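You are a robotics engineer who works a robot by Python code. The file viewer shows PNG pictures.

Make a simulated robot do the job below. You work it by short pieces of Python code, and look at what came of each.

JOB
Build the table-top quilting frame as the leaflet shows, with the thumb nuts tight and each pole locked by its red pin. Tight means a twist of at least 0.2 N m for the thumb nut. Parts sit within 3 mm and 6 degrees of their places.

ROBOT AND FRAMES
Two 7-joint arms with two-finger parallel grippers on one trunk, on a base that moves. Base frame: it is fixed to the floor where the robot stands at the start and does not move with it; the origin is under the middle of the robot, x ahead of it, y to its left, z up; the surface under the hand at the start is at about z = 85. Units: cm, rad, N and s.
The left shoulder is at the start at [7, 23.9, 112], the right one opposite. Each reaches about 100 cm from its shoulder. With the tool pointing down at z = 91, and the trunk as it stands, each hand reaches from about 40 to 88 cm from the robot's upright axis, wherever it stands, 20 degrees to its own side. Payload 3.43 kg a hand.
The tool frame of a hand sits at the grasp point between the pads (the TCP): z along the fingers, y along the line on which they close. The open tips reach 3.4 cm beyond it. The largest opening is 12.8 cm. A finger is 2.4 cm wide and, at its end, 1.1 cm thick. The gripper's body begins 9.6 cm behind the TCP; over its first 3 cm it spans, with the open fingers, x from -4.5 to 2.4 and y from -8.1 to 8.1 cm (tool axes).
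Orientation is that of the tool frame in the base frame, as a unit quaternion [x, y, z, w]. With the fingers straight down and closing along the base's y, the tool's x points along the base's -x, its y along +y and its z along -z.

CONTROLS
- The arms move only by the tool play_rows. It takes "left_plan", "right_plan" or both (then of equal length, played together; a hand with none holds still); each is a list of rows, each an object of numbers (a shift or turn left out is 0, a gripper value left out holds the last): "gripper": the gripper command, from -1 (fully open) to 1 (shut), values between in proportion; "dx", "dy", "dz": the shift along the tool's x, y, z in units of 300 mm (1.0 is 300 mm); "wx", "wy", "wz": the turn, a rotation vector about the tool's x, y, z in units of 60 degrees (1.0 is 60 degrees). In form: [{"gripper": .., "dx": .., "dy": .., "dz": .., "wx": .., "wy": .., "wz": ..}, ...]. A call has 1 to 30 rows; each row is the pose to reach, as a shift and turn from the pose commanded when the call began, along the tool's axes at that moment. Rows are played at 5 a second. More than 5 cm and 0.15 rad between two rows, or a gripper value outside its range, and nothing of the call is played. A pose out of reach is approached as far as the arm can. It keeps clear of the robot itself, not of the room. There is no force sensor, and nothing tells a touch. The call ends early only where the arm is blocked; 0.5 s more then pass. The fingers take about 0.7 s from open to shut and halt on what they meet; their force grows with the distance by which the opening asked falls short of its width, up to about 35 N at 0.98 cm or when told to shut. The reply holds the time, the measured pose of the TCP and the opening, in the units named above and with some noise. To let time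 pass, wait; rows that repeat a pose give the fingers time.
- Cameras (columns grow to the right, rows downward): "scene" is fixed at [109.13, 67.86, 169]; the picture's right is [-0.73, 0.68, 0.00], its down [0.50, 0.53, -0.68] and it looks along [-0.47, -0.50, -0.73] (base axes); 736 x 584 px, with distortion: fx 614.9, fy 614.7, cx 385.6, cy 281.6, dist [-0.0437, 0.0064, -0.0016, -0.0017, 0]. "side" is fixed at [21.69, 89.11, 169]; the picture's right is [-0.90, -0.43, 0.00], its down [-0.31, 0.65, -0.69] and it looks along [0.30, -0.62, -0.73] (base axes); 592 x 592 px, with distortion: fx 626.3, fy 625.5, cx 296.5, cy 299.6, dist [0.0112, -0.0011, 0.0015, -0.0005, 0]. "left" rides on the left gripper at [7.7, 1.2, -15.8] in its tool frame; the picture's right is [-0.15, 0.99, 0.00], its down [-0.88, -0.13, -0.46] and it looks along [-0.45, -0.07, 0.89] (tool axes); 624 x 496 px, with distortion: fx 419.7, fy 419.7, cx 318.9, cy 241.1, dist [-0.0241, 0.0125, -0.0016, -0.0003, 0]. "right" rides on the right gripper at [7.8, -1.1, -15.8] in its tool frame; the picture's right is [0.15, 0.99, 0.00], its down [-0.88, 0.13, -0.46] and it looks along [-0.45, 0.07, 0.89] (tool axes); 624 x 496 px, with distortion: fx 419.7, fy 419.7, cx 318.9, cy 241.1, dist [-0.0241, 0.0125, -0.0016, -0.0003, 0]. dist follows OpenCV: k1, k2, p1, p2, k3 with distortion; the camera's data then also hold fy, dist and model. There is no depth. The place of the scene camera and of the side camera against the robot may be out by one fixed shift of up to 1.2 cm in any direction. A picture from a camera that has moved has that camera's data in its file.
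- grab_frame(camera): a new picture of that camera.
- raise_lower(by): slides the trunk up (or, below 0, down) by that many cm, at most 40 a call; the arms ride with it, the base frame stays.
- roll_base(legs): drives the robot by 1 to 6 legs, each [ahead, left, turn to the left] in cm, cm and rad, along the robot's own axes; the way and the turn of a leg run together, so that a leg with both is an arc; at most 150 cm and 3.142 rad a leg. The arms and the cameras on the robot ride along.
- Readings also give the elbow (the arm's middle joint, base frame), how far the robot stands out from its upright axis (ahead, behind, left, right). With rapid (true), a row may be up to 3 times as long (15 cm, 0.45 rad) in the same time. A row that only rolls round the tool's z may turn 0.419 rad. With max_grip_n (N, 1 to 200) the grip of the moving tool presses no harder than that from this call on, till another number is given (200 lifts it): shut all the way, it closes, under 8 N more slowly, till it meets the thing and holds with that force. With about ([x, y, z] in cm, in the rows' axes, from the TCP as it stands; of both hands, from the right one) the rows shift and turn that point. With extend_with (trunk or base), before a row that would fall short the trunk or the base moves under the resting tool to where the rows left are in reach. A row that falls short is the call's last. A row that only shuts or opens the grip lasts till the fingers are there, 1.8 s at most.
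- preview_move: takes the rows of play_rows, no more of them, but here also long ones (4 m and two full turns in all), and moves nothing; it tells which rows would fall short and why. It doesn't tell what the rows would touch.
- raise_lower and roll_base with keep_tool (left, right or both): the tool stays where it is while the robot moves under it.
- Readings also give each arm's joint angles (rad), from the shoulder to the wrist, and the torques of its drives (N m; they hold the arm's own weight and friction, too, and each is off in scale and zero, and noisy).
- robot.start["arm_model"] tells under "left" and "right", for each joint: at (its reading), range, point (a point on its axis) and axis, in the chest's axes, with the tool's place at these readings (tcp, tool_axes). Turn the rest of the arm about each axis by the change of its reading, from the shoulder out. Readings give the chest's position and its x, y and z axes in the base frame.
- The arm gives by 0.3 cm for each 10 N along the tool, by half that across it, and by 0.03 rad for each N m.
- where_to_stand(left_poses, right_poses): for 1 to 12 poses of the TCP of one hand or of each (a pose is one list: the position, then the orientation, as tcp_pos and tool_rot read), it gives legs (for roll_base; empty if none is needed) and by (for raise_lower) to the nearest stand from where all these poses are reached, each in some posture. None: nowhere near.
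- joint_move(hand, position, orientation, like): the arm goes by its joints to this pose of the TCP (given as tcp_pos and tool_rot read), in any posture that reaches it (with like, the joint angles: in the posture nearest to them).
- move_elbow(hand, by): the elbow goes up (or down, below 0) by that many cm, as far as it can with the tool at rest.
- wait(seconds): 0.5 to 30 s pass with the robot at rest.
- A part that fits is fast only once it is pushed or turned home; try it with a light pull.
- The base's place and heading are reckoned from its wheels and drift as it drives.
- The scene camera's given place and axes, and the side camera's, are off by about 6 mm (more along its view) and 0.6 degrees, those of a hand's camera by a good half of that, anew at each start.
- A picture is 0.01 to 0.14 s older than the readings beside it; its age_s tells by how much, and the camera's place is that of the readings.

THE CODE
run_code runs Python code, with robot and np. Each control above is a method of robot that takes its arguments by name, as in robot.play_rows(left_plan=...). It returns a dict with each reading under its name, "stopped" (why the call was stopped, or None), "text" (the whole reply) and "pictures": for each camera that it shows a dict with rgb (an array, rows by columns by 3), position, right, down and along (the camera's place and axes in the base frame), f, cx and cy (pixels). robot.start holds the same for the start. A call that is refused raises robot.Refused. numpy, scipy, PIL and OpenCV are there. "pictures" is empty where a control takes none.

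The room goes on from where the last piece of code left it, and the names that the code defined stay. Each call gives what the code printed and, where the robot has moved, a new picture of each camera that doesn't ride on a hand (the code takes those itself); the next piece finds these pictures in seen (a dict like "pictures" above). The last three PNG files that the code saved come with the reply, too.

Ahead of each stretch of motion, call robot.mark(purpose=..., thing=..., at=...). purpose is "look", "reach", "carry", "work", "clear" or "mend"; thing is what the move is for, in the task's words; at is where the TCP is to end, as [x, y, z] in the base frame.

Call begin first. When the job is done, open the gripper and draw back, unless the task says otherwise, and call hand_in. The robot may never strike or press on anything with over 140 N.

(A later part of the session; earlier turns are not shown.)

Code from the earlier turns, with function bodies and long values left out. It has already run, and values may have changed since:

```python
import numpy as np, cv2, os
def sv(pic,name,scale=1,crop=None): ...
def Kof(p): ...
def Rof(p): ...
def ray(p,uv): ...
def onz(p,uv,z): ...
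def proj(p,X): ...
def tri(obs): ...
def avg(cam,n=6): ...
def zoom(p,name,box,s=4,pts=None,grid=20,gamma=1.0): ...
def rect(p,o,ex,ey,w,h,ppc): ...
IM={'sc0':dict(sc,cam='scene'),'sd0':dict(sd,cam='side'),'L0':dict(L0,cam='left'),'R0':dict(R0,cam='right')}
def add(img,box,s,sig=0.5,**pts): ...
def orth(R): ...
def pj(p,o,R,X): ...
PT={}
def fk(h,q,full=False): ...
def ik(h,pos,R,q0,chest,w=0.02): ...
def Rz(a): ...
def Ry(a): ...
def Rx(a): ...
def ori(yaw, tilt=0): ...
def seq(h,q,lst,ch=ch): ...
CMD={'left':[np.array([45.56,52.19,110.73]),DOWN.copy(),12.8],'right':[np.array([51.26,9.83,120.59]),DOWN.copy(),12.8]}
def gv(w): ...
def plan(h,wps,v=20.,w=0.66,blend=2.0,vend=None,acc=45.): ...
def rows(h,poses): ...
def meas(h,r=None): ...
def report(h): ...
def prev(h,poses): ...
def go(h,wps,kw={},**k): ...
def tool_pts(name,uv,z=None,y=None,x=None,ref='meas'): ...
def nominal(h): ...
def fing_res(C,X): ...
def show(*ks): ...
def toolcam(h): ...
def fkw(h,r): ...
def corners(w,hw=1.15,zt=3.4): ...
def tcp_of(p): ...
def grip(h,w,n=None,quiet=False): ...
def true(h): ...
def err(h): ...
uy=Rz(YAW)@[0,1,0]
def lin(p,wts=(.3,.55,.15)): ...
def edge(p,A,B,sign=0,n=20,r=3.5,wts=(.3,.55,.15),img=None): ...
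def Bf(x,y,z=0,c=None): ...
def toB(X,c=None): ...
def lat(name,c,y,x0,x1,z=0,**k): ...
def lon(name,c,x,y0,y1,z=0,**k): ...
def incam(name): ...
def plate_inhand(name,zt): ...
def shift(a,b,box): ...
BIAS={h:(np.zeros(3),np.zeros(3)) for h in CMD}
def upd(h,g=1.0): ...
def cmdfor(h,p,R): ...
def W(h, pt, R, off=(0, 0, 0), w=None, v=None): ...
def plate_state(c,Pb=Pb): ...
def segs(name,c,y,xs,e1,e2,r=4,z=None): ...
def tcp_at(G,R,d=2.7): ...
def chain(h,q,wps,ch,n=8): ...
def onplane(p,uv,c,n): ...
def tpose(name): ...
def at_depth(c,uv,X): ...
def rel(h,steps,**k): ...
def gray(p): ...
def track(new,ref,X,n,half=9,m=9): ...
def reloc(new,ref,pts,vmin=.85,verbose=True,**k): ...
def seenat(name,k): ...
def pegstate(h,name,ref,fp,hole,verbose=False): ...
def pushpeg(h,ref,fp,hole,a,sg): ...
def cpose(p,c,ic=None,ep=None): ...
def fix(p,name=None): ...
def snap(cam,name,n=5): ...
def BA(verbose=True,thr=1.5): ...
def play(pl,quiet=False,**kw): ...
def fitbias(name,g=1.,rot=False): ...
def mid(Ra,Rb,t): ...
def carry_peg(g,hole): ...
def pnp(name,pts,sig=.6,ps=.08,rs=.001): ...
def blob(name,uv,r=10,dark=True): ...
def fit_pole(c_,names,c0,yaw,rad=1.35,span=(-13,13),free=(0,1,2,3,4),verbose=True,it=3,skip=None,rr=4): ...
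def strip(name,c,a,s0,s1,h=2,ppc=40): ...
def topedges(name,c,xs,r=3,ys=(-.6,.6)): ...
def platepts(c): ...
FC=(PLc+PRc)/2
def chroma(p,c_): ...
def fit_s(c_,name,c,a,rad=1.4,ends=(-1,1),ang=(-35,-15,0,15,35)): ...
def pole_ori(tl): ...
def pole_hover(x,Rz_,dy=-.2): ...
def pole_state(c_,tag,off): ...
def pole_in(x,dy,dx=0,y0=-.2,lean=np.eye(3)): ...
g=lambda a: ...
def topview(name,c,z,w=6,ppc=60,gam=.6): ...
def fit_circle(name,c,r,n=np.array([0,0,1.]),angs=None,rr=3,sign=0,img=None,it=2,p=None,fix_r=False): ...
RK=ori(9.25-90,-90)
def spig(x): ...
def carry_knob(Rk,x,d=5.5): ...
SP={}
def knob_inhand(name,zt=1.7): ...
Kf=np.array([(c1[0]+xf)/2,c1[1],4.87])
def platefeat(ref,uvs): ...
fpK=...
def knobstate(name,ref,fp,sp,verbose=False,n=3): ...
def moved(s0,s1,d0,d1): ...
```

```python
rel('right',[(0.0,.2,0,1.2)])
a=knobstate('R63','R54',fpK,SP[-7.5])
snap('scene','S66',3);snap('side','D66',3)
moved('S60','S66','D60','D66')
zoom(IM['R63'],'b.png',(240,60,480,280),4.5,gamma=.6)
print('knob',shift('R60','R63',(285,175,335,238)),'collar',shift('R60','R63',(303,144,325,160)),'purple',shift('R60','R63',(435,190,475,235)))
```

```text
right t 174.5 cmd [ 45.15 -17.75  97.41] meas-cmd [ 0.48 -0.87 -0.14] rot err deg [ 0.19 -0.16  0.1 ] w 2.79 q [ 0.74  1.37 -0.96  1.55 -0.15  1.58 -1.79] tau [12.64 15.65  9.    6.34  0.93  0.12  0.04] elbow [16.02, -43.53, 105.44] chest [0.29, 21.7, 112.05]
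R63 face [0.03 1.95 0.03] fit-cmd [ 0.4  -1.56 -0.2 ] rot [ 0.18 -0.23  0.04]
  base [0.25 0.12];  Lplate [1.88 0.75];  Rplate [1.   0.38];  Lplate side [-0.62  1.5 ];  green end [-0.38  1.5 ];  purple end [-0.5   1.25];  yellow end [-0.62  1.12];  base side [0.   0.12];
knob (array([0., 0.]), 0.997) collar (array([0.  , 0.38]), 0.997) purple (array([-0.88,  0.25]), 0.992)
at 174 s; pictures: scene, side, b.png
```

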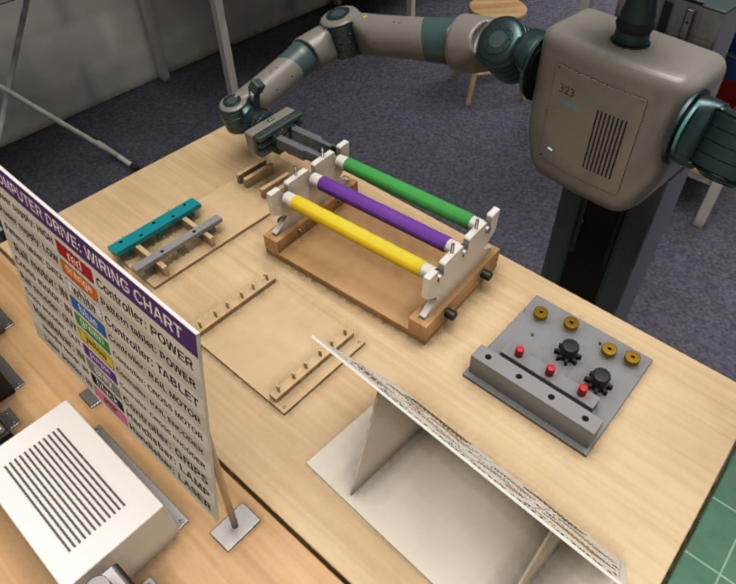

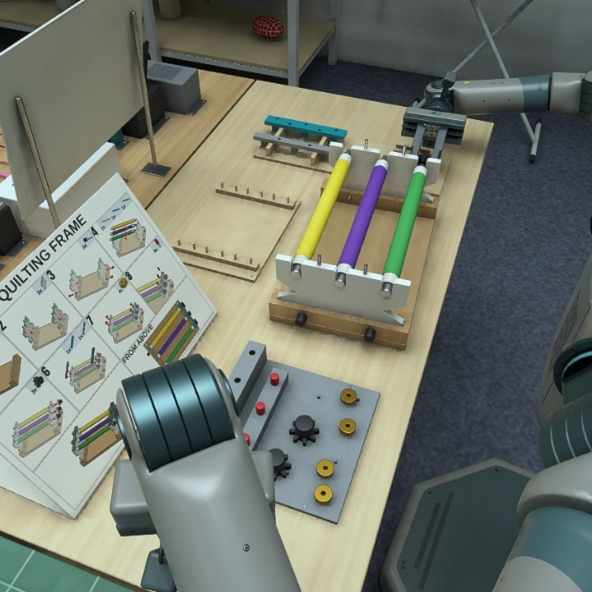

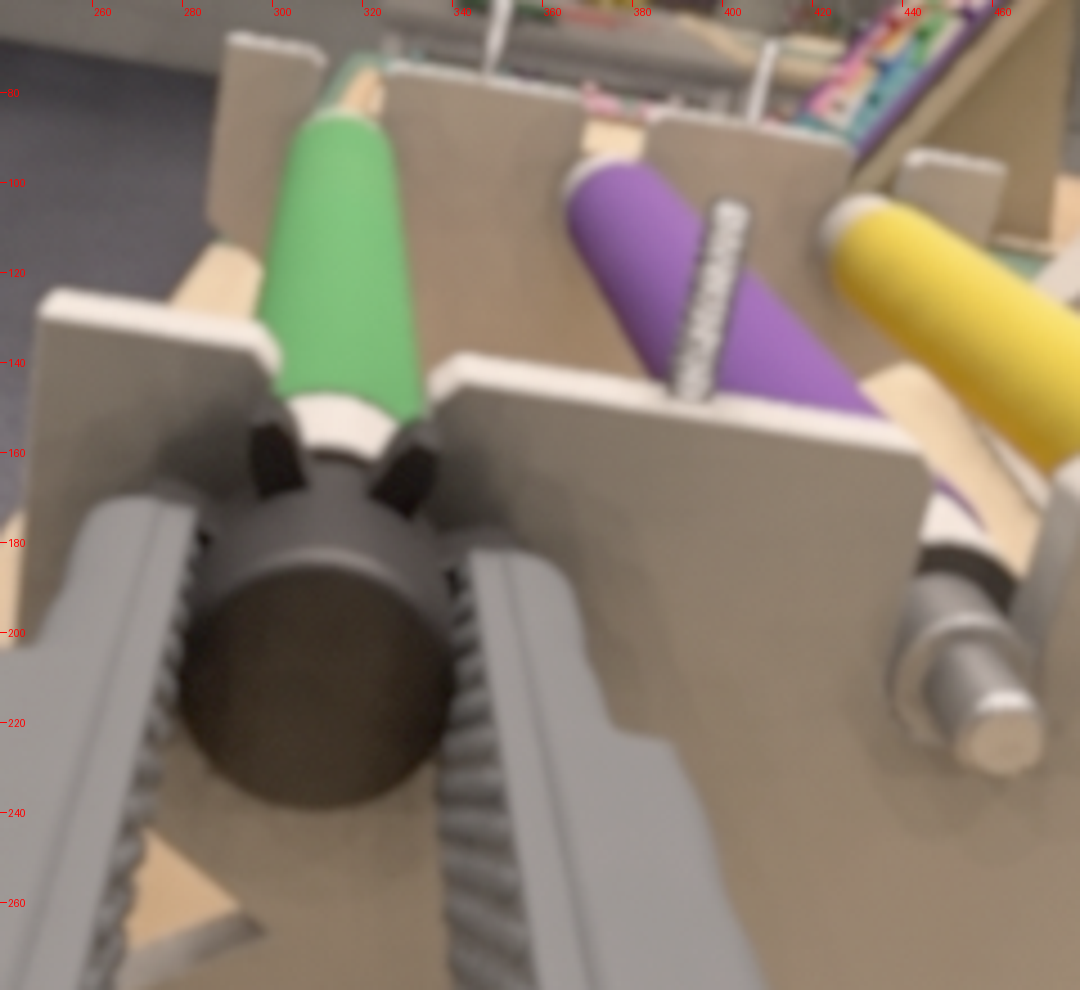

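```python
rel('right',[(0.0,-1.35,0,2)])
a=knobstate('R64','R54',fpK,SP[-7.5])
snap('scene','S67',3);snap('side','D67',3)
moved('S60','S67','D60','D67')
zoom(IM['R64'],'b.png',(240,60,480,280),4.5,gamma=.6)
print('knob',shift('R60','R64',(285,175,335,238)),'collar',shift('R60','R64',(303,144,325,160)),'purple',shift('R60','R64',(435,190,475,235)))
```

```text
right t 175.5 cmd [ 45.37 -19.08  97.41] meas-cmd [ 0.35 -0.01 -0.09] rot err deg [ 0.12 -0.11  0.39] w 2.79 q [ 0.74  1.37 -0.96  1.52 -0.15  1.61 -1.79] tau [13.04 22.86  9.93  0.91  1.55  0.17 -0.01] elbow [16.24, -43.63, 105.32] chest [0.29, 21.99, 112.06]
R64 face [-0.04  1.55  0.08] fit-cmd [ 0.33 -0.61 -0.16] rot [ 0.15 -0.28  0.11]
  base [0. 0.];  Lplate [-0.12 -0.12];  Rplate [-0.12  0.  ];  Lplate side [ 0.12 -0.25];  green end [ 0.25 -0.75];  purple end [ 0.12 -0.12];  yellow end [ 0.12 -0.12];  base side [0. 0.];
knob (array([ 0.  , -0.12]), 0.996) collar (array([0.  , 0.38]), 0.998) purple (array([-1.38, -1.12]), 0.99)
at 176 s; pictures: scene, side, b.png
```

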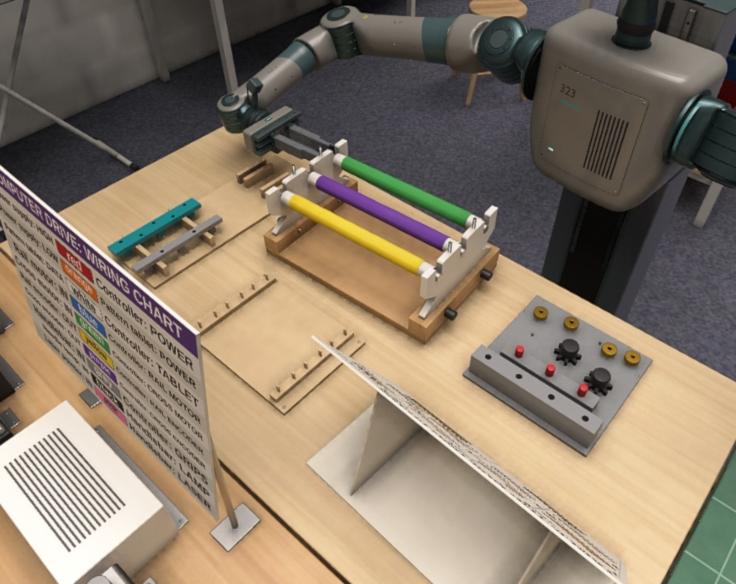

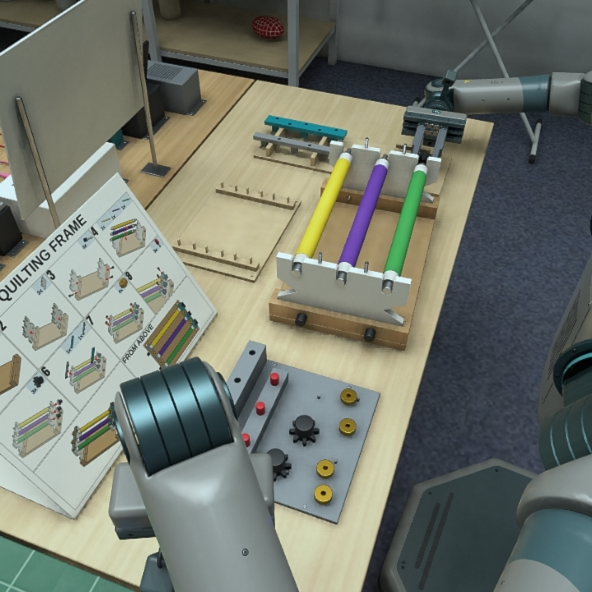

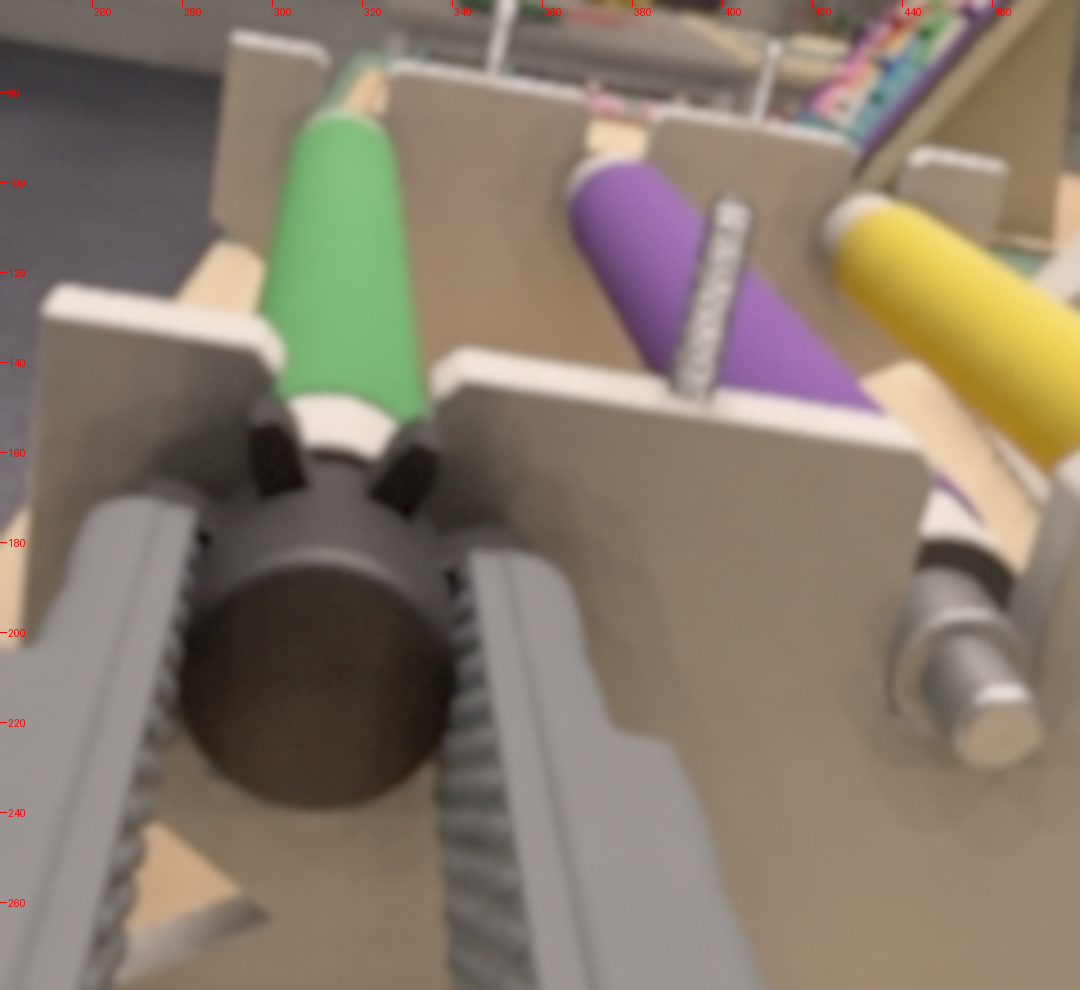

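```python
snap('right','R64',8);reloc('R64','R54',fpK,verbose=False)
p=incam('R64')
def gearpts(c,z,a0=0,R=2.2):
    return np.array([[c[0]+R*np.cos(np.radians(a0+a)),c[1]+R*np.sin(np.radians(a0+a)),z] for a in (-22.5,22.5)])
P=np.r_[gearpts(Kf,Kf[2]-.9),gearpts(Kf,Kf[2]),gearpts(Kf,Kf[2]-.9,R=1.42)]
zoom(IM['R64'],'a.png',(280,135,350,190),14,gamma=.55,pts=proj(p,P))
```

```text
at 176 s; pictures: a.png
```

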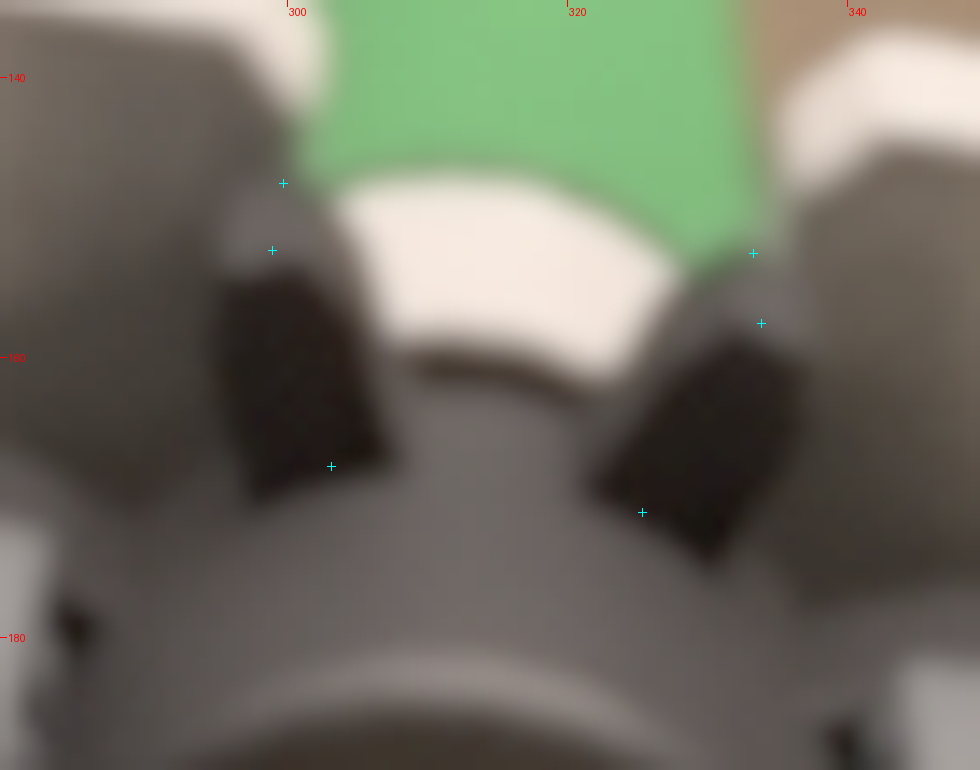

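```python
print({k:v for k,v in PT.items() if k[0] in 'knr'})
Kt=np.array([0,0,1.55])
k2=np.array([42.94,43.39,88.52]);Rk2=ori(-85.5)
def leave_knob(x,k,Rk,back=3.0):
    p0=CMD['right'][0]
    return [(p0-back*uy+[0,0,.2],None,None,8),W('right',Bf(0,-back-.5,2.5,spig(x)),RK,Kf),W('right',Bf(x,-20,6,FC),mid(Rk,RK,.72),Kf),W('right',Bf(x*.6,8,6.5,FC),mid(Rk,RK,.15),Kf,w=3.8),
            W('right',np.r_[k[:2]+[0,-4],107],Rk,Kt),W('right',k+[0,0,8],Rk,Kt),W('right',k+[0,0,5],Rk,Kt,v=10)]
robot.mark(purpose='clear',thing='ratchet wheel on the green pole',at=(CMD['right'][0]-3*uy).tolist())
rel('right',[(0,.27,0,2)])
grip('right',4.2)
BIAS['right']=(np.array([.25,-.42,.08]),np.zeros(3))
robot.mark(purpose='reach',thing='second ratchet wheel',at=(k2+[0,0,1.55]).tolist())
P=plan('right',leave_knob(-7.5,k2,Rk2),blend=1.4)
print(len(P));print(np.array([p[0] for p in P]).round(1))
play({'right':P})
snap('right','R65',5)
zoom(IM['R65'],'a.png',(0,0,624,496),2,gamma=.7)
zoom(snap('scene','S68',3),'b.png',(240,100,440,260),5)
```

```text
{'rkF': array([ 85.67, -19.18,  85.36]), 'rkN': array([ 42.06, -23.48,  85.35]), 'n1': array([39.18, 34.92, 86.97]), 'r1': array([50.47, 38.45, 89.7 ]), 'k1': array([43.57, 36.58, 88.46]), 'n2': array([37.22, 40.04, 86.88]), 'n3': array([37.41, 47.92, 86.89]), 'n4': array([36.1 , 51.6 , 86.86]), 'k2': array([42.93, 43.4 , 88.57]), 'k3': array([44.24, 50.36, 88.63]), 'r2': array([49.89, 44.25, 89.7 ]), 'r3': array([49.29, 50.01, 89.78]), 'rbNm': array([49.41, 35.69, 87.92]), 'rbFm': array([52.09, 35.99, 87.88]), 'rbNp': array([47.77, 52.55, 88.  ]), 'rbFp': array([50.3 , 52.84, 88.04])}
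right t 176.1 cmd [ 45.33 -18.81  97.41] meas-cmd [ 0.41 -0.27 -0.09] rot err deg [ 0.19 -0.16  0.33] w 2.79 q [ 0.74  1.37 -0.96  1.52 -0.15  1.61 -1.79] tau [13.66 20.64  9.75  1.11  1.45  0.    0.  ] elbow [16.65, -43.08, 105.08] chest [0.28, 21.95, 112.07]
right t 176.7 cmd [ 45.33 -18.81  97.41] meas-cmd [ 0.3  -0.24  0.05] rot err deg [ 0.06 -0.05  0.33] w 4.21 q [ 0.74  1.37 -0.96  1.52 -0.15  1.61 -1.79] tau [13.75 20.55  9.62  0.72  1.26  0.06  0.04] elbow [16.65, -43.08, 105.08] chest [0.28, 21.96, 112.07]
28
[[ 45.5 -20.   97.5]
 [ 45.8 -21.5  97.9]
 [ 46.2 -23.1  98.9]
 [ 46.3 -23.6 101.2]
 [ 46.1 -22.6 103.5]
 [ 46.  -21.6 105.8]
 [ 45.7 -19.9 107.7]
 [ 45.5 -16.3 108.2]
 [ 45.2 -12.5 108.6]
 [ 45.   -8.6 109. ]
 [ 44.7  -4.8 109.4]
 [ 44.5  -0.9 109.8]
 [ 44.2   2.9 110.2]
 [ 44.    6.8 110.6]
 [ 43.7  10.6 110.8]
 [ 43.6  14.5 110.6]
 [ 43.4  18.3 110.3]
 [ 43.3  22.2 110. ]
 [ 43.2  26.1 109.6]
 [ 43.   29.9 109.3]
 [ 42.9  33.8 109. ]
 [ 42.8  37.6 108.6]
 [ 42.7  40.4 106.8]
 [ 42.7  41.8 103.3]
 [ 42.7  43.  100. ]
 [ 42.7  43.7  97.7]
 [ 42.7  43.8  95.9]
 [ 42.7  43.8  95. ]]
right t 183.5 cmd [42.69 43.81 94.99] meas-cmd [ 0.14 -0.4   0.11] rot err deg [0.   0.   0.28] w 3.83 q [ 1.69 -0.2  -1.51  1.63 -1.45  1.6   0.18] tau [24.54  3.07  9.93 -1.22  0.08 -0.07 -0.04] elbow [48.32, 9.66, 117.48] chest [0.31, 22.14, 112.25]
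at 184 s; pictures: scene, side, a.png, b.png
```

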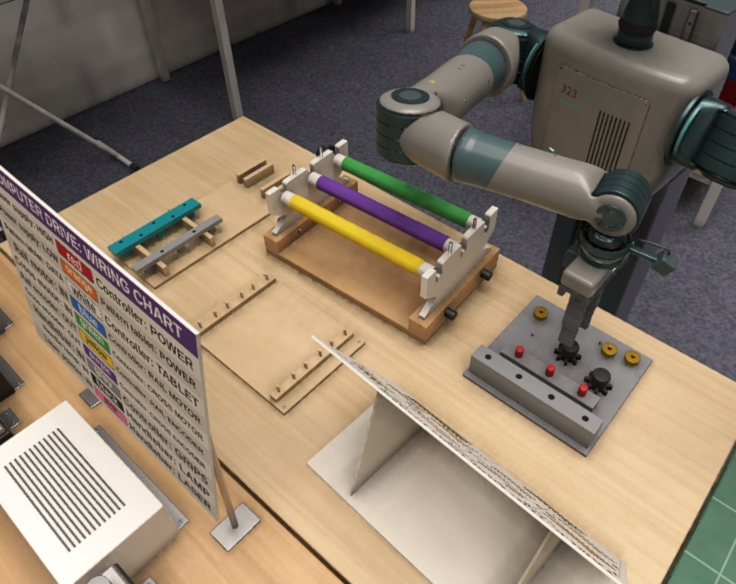

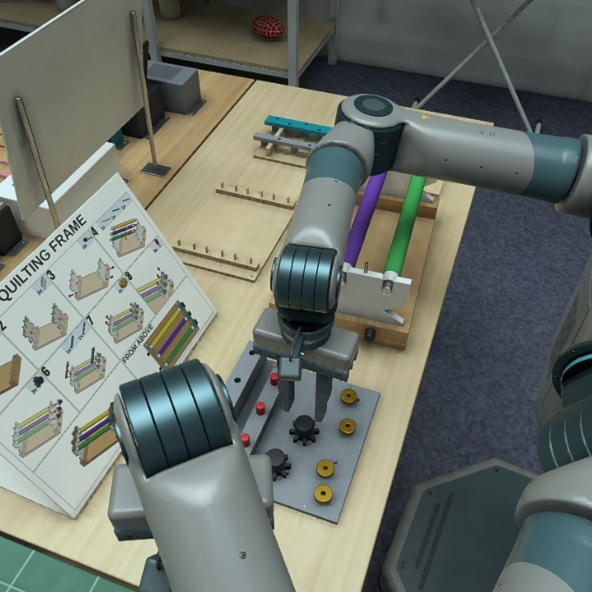

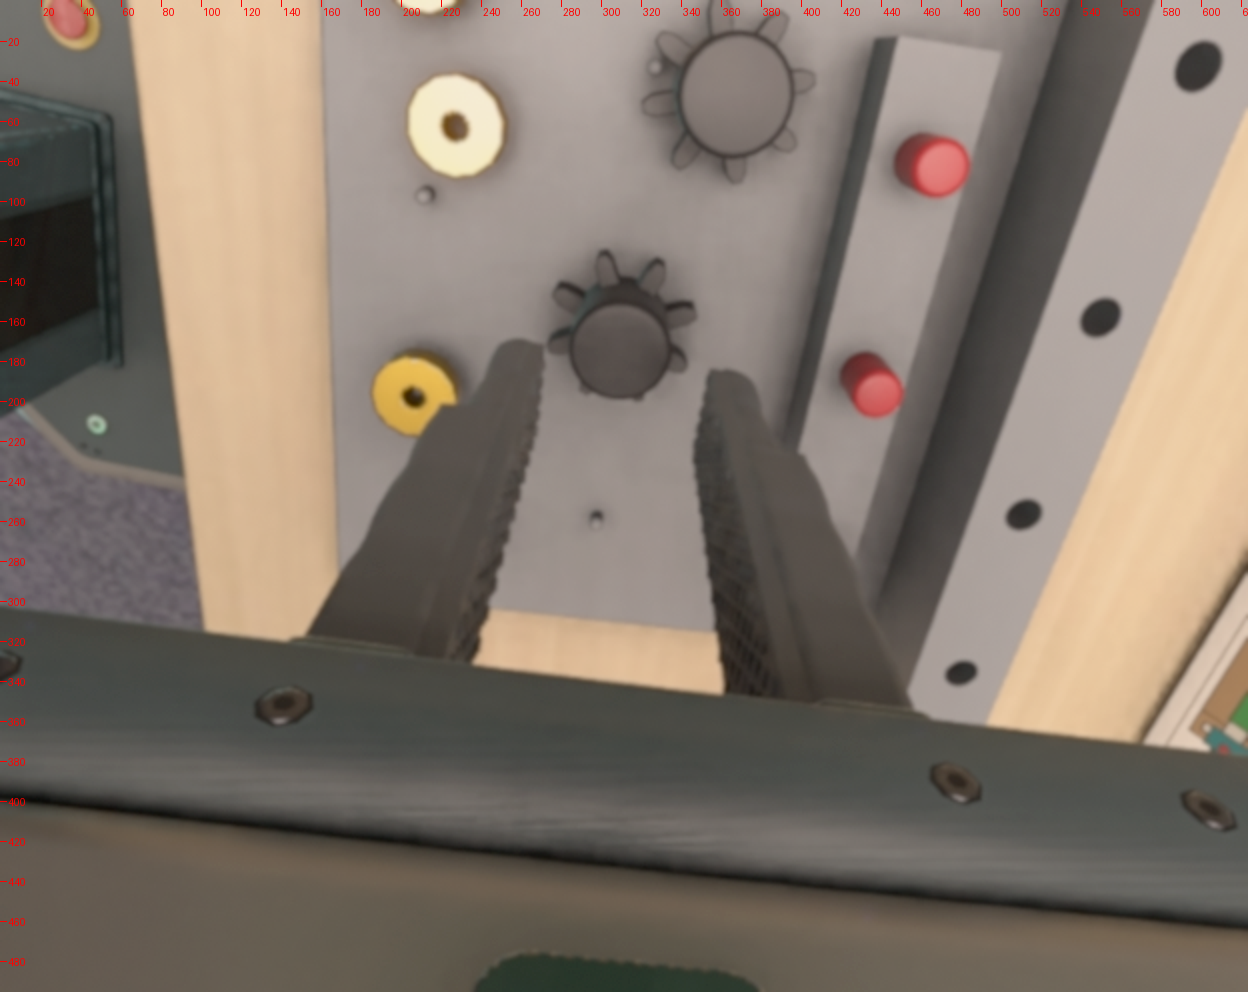

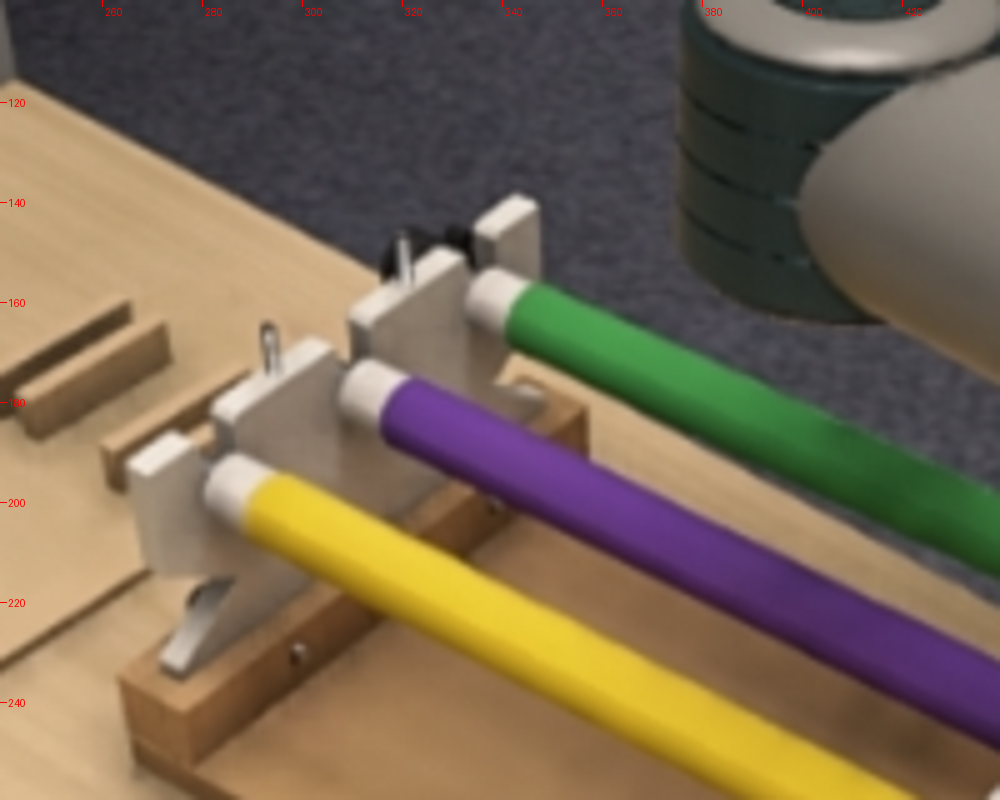

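```python
def knob_hover(name,zt=6.55):
    p=incam(name)
    c0,r,e=fit_circle(name,(0,0,zt),1.42,angs=np.arange(100,261,5),p=p,sign=1,rr=5,it=3)
    a=lin(p)**.5
    if a.ndim==3:a=a.mean(2)
    best=[]
    from scipy.ndimage import map_coordinates
    an=np.arange(-100,101,1.)
    prof=np.mean([map_coordinates(a,proj(p,np.c_[c0[0]+R*np.cos(np.radians(an)),c0[1]+R*np.sin(np.radians(an)),np.full(len(an),zt+2.3)])[:,::-1].T,order=1) for R in (1.85,1.95,2.05)],0)
    m=np.abs(an)<=90;z=np.sum((prof[m]-prof[m].mean())*np.exp(1j*8*np.radians(an[m])))
    ph=np.degrees(np.angle(z))/8
    print(name,'centre',c0,'r',r,'err',e,'gap phase',ph);return c0,ph
c0,ph=knob_hover('R65')
p=incam('R65')
an=np.radians(np.arange(0,360,30));P=np.c_[c0[0]+1.42*np.cos(an),c0[1]+1.42*np.sin(an),np.full(12,6.55)]
an=np.radians(np.arange(-67.5,90,45)+ph);P=np.r_[P,np.c_[c0[0]+2.2*np.cos(an),c0[1]+2.2*np.sin(an),np.full(4,6.55+2.3)]]
zoom(IM['R65'],'a.png',(260,115,360,210),10,gamma=.7,pts=proj(p,P))
```

```text
R65 centre [ 0.19 -0.11  6.55] r 1.404 err 0.006 gap phase -0.8608418017607977
at 184 s; pictures: a.png
```

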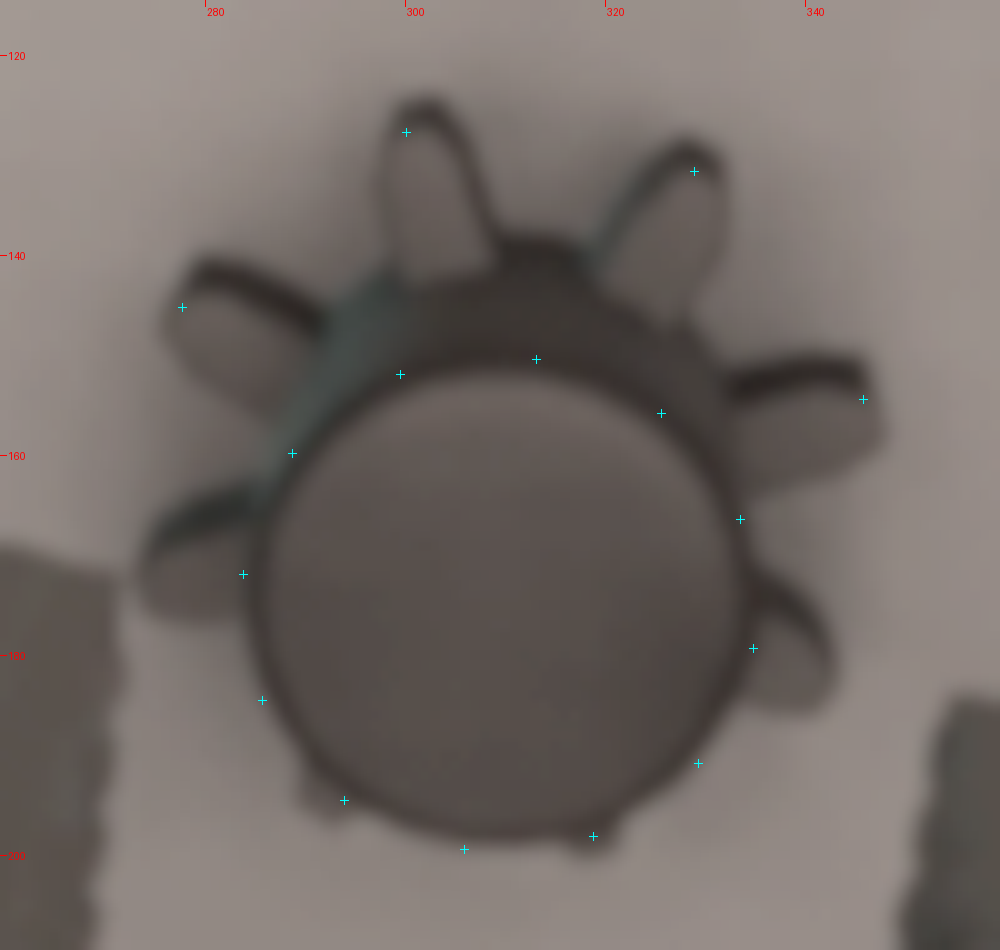

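```python
p0,R0,_=CMD['right']
go('right',[(p0+R0@np.array([.11,-.1,2.5]),None,None,8),(p0+R0@np.array([.11,-.1,5.0]),None,None,5)],blend=.5)
grip('right',0)
snap('right','R66',5)
c1,xf=knob_inhand('R66')
zoom(IM['R66'],'a.png',(240,120,400,260),6,gamma=.6)
```

```text
right t 184.9 cmd [42.58 43.91 89.99] meas-cmd [ 0.16 -0.2   0.14] rot err deg [0.   0.   0.28] w 3.83 q [ 1.63 -0.2  -1.58  1.64 -1.52  1.55  0.19] tau [22.24  1.61  8.37 -0.53 -0.07 -0.18  0.01] elbow [48.39, 9.98, 114.48] chest [0.3, 22.14, 112.26]
right t 185.4 cmd [42.58 43.91 89.99] meas-cmd [ 0.17 -0.18  0.17] rot err deg [ 0.08 -0.08  0.28] w 2.78 q [ 1.63 -0.2  -1.58  1.64 -1.52  1.55  0.19] tau [22.4   1.75  8.05 -0.6  -0.03 -0.21  0.05] elbow [48.39, 9.98, 114.48] chest [0.27, 22.12, 112.25]
R66 near rim [-0.05  0.01  1.7 ] 1.389 0.005 | fixed r [-0.01  0.02  1.7 ] | far rim x [-0.14 -0.13 -0.13 -0.13]
at 185 s; pictures: scene, side, a.png
```

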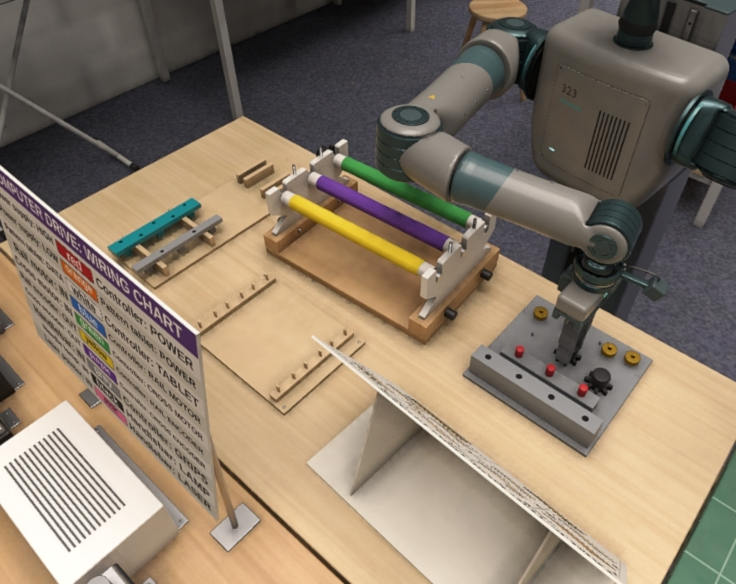

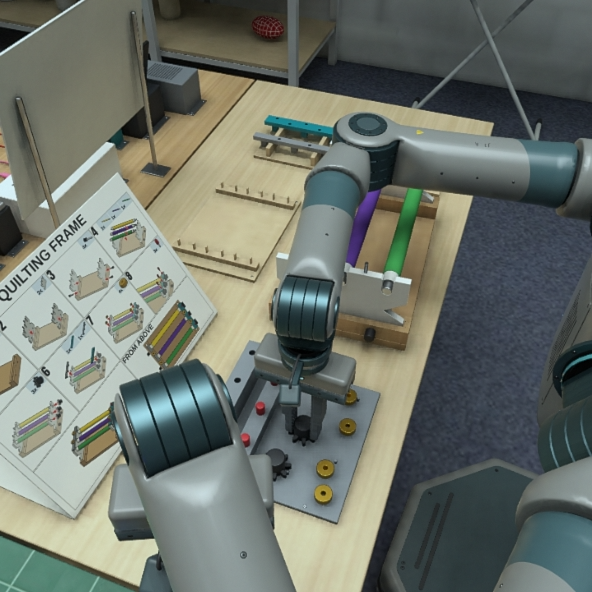

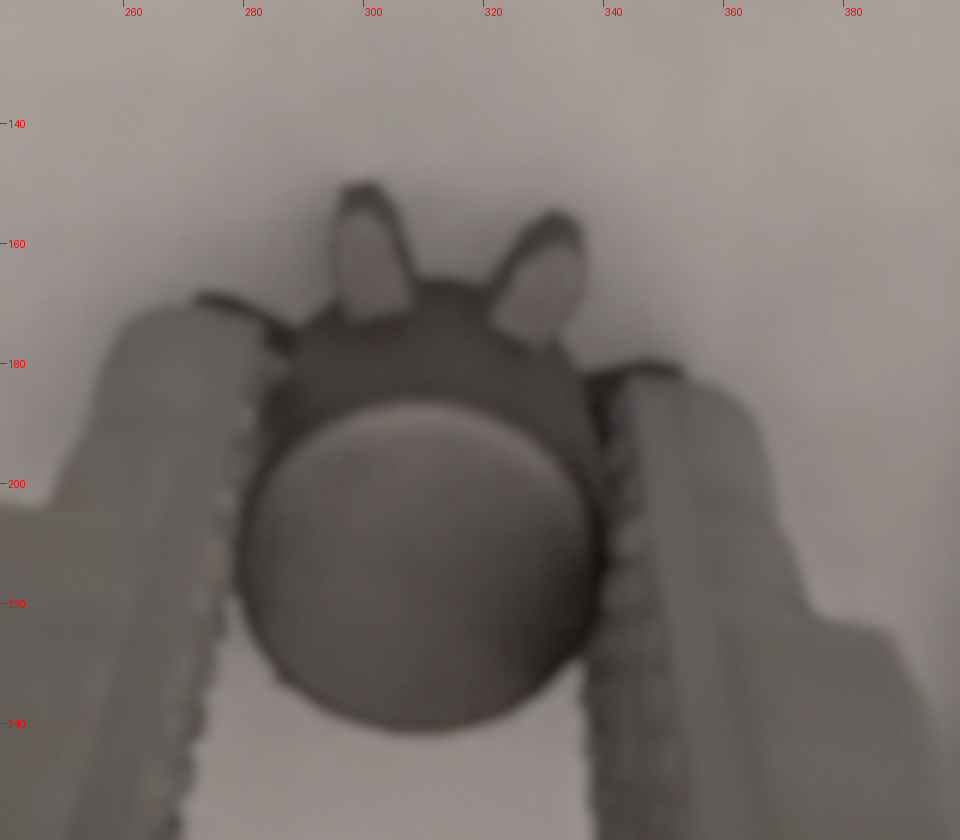

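```python
for n in ['R51','R52','R53','R54','R55']:
    if n in IM:
        print(n,IM[n]['cmd'][0],IM[n]['cmd'][2])
        try:knob_inhand(n)
        except Exception as e:print(e)
```

```text
R51 [43.36 37.01 94.84] 4.6
R51 near rim [-0.2   0.01  1.7 ] 1.291 0.07 | fixed r [0.03 0.05 1.7 ] | far rim x [0.21 0.21 0.21 0.2 ]
R52 [43.32 36.94 90.06] 3.8
R52 near rim [ 0.09 -0.17  1.7 ] 1.411 0.004 | fixed r [ 0.1  -0.17  1.7 ] | far rim x [-0.   -0.01 -0.01 -0.01]
R53 [43.32 36.94 90.06] 0
R53 near rim [0.07 0.01 1.7 ] 1.397 0.005 | fixed r [0.09 0.01 1.7 ] | far rim x [-0.02 -0.02 -0.01 -0.02]
R54 [ 46.64 -26.01  97.45] 0
R54 near rim [0.11 0.02 1.7 ] 1.417 0.005 | fixed r [0.12 0.02 1.7 ] | far rim x [-0.01 -0.    0.01  0.01]
R55 [ 45.82 -20.88  97.39] 0
R55 near rim [ 0.22 -0.07  1.7 ] 1.559 0.023 | fixed r [ 0.09 -0.01  1.7 ] | far rim x [ 0.03  0.01 -0.01 -0.02]
at 185 s; pictures: none, as the robot has not moved
```

```python
Kf=np.array([-.06,.02,4.9])
BIAS['right']=(np.array([.45,-.72,-.2]),np.zeros(3))
print(spig(0),SP[0])
P=carry_knob(Rk2,0,d=2.2)
print(np.array([p[0] for p in P]).round(1))
robot.mark(purpose='carry',thing='second ratchet wheel',at=(P[-1][0]+3.8*uy).tolist())
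play({'right':P})
a=knobstate('R67','R54',fpK,SP[0],verbose=True,n=5)
knob_inhand('R67')
zoom(IM['R67'],'a.png',(0,0,624,496),2,gamma=.7,pts=proj(fix('R67'),np.array([SP[0],SP[7.5]])))
```

```text
[ 52.75 -15.16  97.4 ] [ 52.75 -15.11  97.28]
[[ 42.6  43.9  91.2]
 [ 42.6  43.8  92.6]
 [ 42.6  43.6  94.5]
 [ 42.6  43.1  98. ]
 [ 42.6  42.4 101.9]
 [ 42.6  41.7 105.9]
 [ 42.6  40.8 109.5]
 [ 43.2  37.7 110.6]
 [ 43.9  33.8 110.7]
 [ 44.6  29.8 110.8]
 [ 45.3  25.9 110.9]
 [ 46.   22.  111. ]
 [ 46.8  18.1 111.1]
 [ 47.5  14.1 111.2]
 [ 48.2  10.2 111.1]
 [ 48.8   6.3 110.7]
 [ 49.5   2.4 110.3]
 [ 50.1  -1.5 109.9]
 [ 50.7  -5.5 109.5]
 [ 51.4  -9.4 109.1]
 [ 52.  -13.3 108.7]
 [ 52.7 -17.2 108.3]
 [ 53.1 -19.6 106.8]
 [ 53.2 -20.4 104.2]
 [ 53.4 -21.2 101.6]
 [ 53.4 -21.6  99.7]
 [ 53.4 -21.6  98.5]
 [ 53.4 -21.5  97.7]]
right t 192.2 cmd [ 53.42 -21.45  97.66] meas-cmd [ 0.22 -0.2  -0.16] rot err deg [-0.01  0.11 -0.07] w 2.78 q [ 0.9   1.16 -0.94  1.18 -0.25  1.78 -1.66] tau [17.44 17.36  8.91  2.46  1.37 -0.1   0.02] elbow [23.98, -40.0, 101.37] chest [0.34, 21.95, 112.11]
reloc R67 7 pts; corr [-0.03  0.07 -0.35] [-0.01  0.02  0.03] res [[0.2, -0.0], [0.1, -0.2], [-1.0, -0.1], [0.6, 0.3], [-1.8, 0.7], [1.0, -0.4], [-1.6, -0.0]]
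R67 face [-0.2  -2.32  0.13] fit-cmd [ 0.13 -0.85 -0.18] rot [-0.04 -0.03 -0.08]
R67 near rim [-0.03  0.02  1.7 ] 1.4 0.005 | fixed r [-0.    0.02  1.7 ] | far rim x [0.23 0.24 0.24 0.23]
at 192 s; pictures: scene, side, a.png
```

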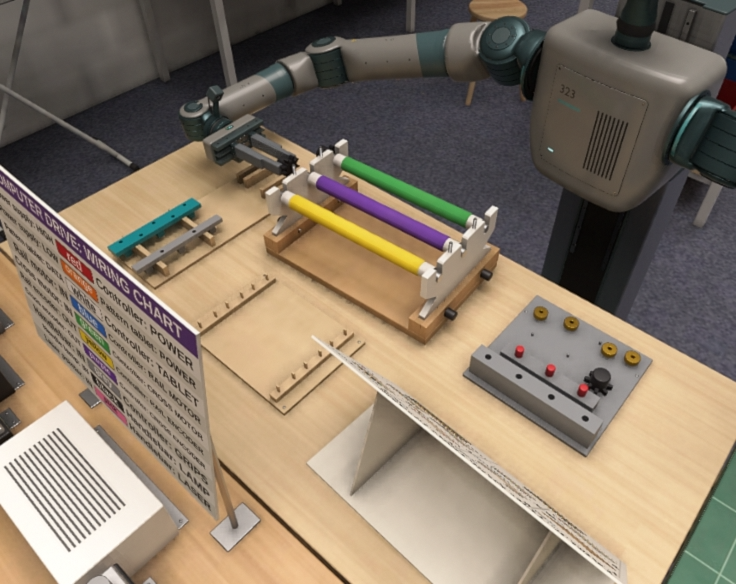

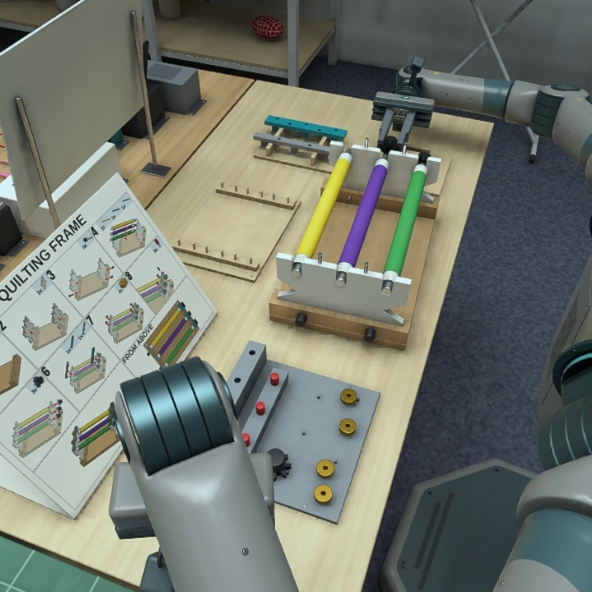

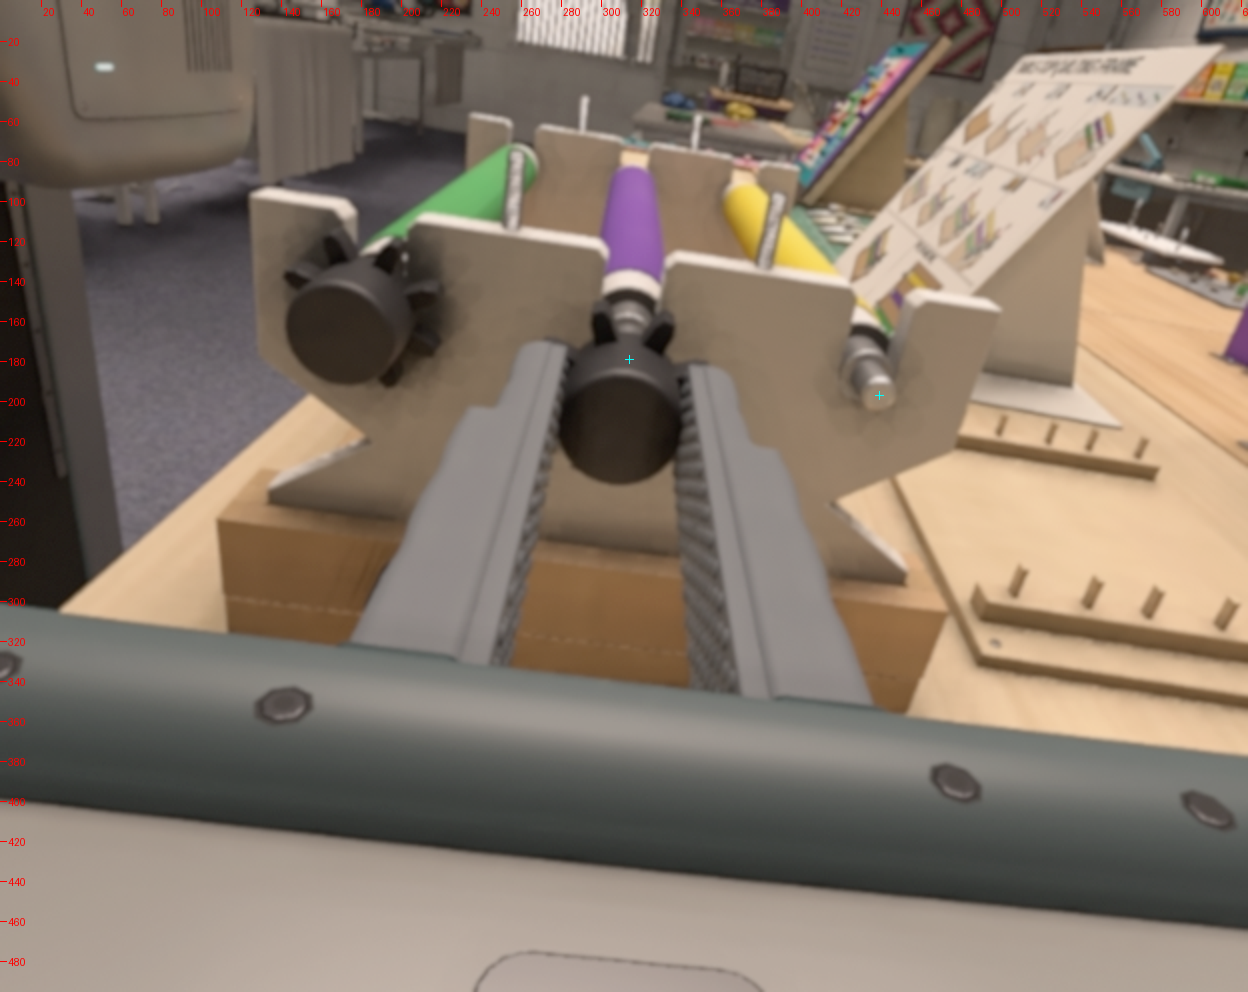

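```python
print(fpK)
def collar(name,zc,r=1.15,x0=0):
    p=incam(name);G=lin(p)**.5
    A=np.arange(-42,43,3.)
    # white collar / dark end face edge
    c,rr,e=fit_circle(name,(x0,0,zc),r,angs=A,p=p,sign=1,rr=3.5,it=3,fix_r=True)
    return c,e
for n,y in [('R54',None),('R55',-.49),('R56',-.49),('R57',.52),('R67',-2.32)]:
    if y is None:
        t=tpose(n);y=toB(t[0]+t[1]@np.array([.06,.02,4.87]),SP[-7.5])[1];print(toB(t[0]+t[1]@np.array([.06,.02,4.87]),SP[-7.5]))
    print(n,y,collar(n,4.87-y+3.1))
zoom(IM['R67'],'a.png',(270,110,360,200),10,gamma=.7)
zoom(IM['R55'],'b.png',(270,110,360,200),10,gamma=.7)
```

```text
[(array([ 52.75, -15.11,  97.28]), array([-0.16,  0.99,  0.  ])), (array([ 60.03, -13.91,  97.26]), array([-0.16,  0.99,  0.  ])), (array([ 41.61, -15.32,  99.87]), array([-0.16,  0.99,  0.  ])), (array([ 46.15, -14.57,  99.88]), array([-0.16,  0.99,  0.  ])), (array([ 53.55, -13.36,  99.82]), array([-0.16,  0.99,  0.  ])), (array([ 60.95, -12.14,  99.82]), array([-0.16,  0.99,  0.  ])), (array([ 63.22, -11.76,  99.84]), array([-0.16,  0.99,  0.  ])), (array([ 59.74, -12.34,  92.74]), array([-0.16,  0.99,  0.  ])), (array([ 63.19, -11.77,  90.11]), array([-0.16,  0.99,  0.  ])), (array([ 51.21, -13.74,  99.83]), array([-0.16,  0.99,  0.  ])), (array([ 58.68, -12.51,  99.82]), array([-0.16,  0.99,  0.  ]))]
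[-0.02 -5.6   0.04]
R54 -5.601012325608441 (array([ 0.23, -0.  , 13.57]), 0.006)
R55 -0.49 (array([ 0.23, -0.16,  8.46]), 0.01)
R56 -0.49 (array([ 0.23, -0.16,  8.46]), 0.009)
R57 0.52 (array([ 0.18, -0.02,  7.45]), 0.023)
R67 -2.32 (array([-0.06,  0.12, 10.29]), 0.006)
at 192 s; pictures: a.png, b.png
```

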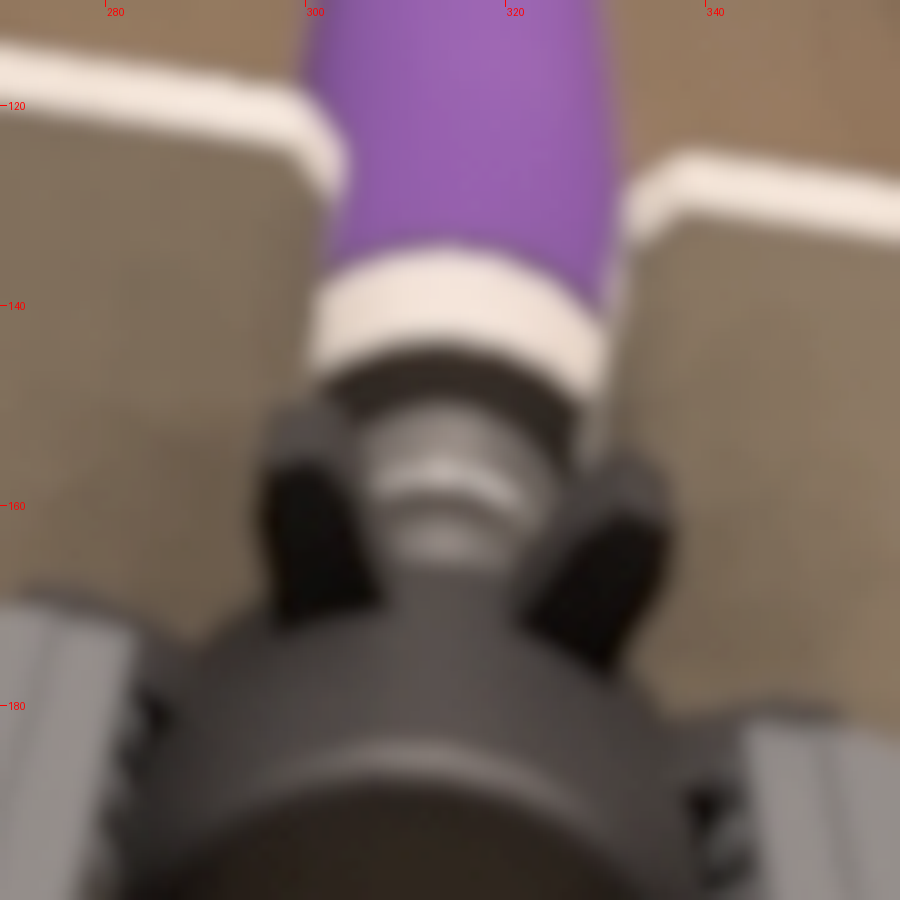

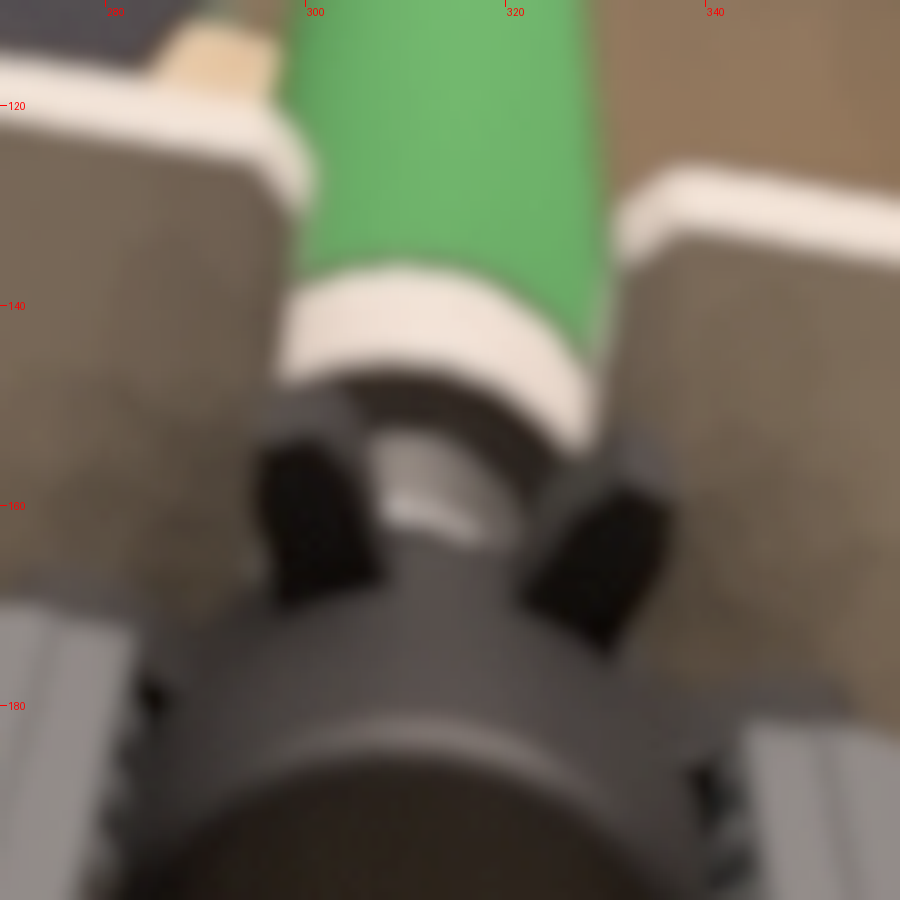

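```python
robot.mark(purpose='work',thing='ratchet wheel on the purple pole',at=(CMD['right'][0]+4.1*uy).tolist())
rel('right',[(.15,1.2,-.13,4),(.15,1.9,-.13,3),(.15,2.8,-.13,1.5)])
a=knobstate('R68','R67',[(SP[7.5],uy)]+fpK[2:],SP[0],verbose=True,n=5)
print(collar('R68',4.9-a[1]+3.1))
snap('scene','S69',3);snap('side','D69',3);moved('S60','S69','D60','D69')
zoom(IM['R68'],'a.png',(270,110,360,200),10,gamma=.7)
```

```text
right t 194.0 cmd [ 53.11 -18.66  97.53] meas-cmd [ 0.22 -0.19 -0.06] rot err deg [ 0.    0.   -0.07] w 2.78 q [ 0.87  1.17 -0.93  1.28 -0.25  1.69 -1.66] tau [17.   17.4   9.26  2.67  1.25 -0.17  0.  ] elbow [23.74, -40.25, 101.42] chest [0.34, 21.94, 112.11]
reloc R68 9 pts; corr [-0.09  0.35 -0.38] [ 0.02 -0.04 -0.01] res [[0.8, 0.2], [-0.1, 0.0], [-1.0, -0.0], [0.3, 0.1], [-0.2, 0.2], [1.2, 0.1], [-0.1, -0.6], [-0.2, -1.5], [-0.1, 0.1]]
R68 face [-0.05  0.26  0.  ] fit-cmd [ 0.13 -1.07 -0.19] rot [ 0.04  0.05 -0.02]
(array([ 0.07, -0.03,  7.74]), 0.012)
  base [0.25 0.12];  Lplate [1.25 0.5 ];  Rplate [0.75 0.25];  Lplate side [-0.25  1.  ];  green end [0.   0.38];  purple end [-0.25  0.88];  yellow end [-0.5   0.75];  base side [0.   0.12];
at 194 s; pictures: scene, side, a.png
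```

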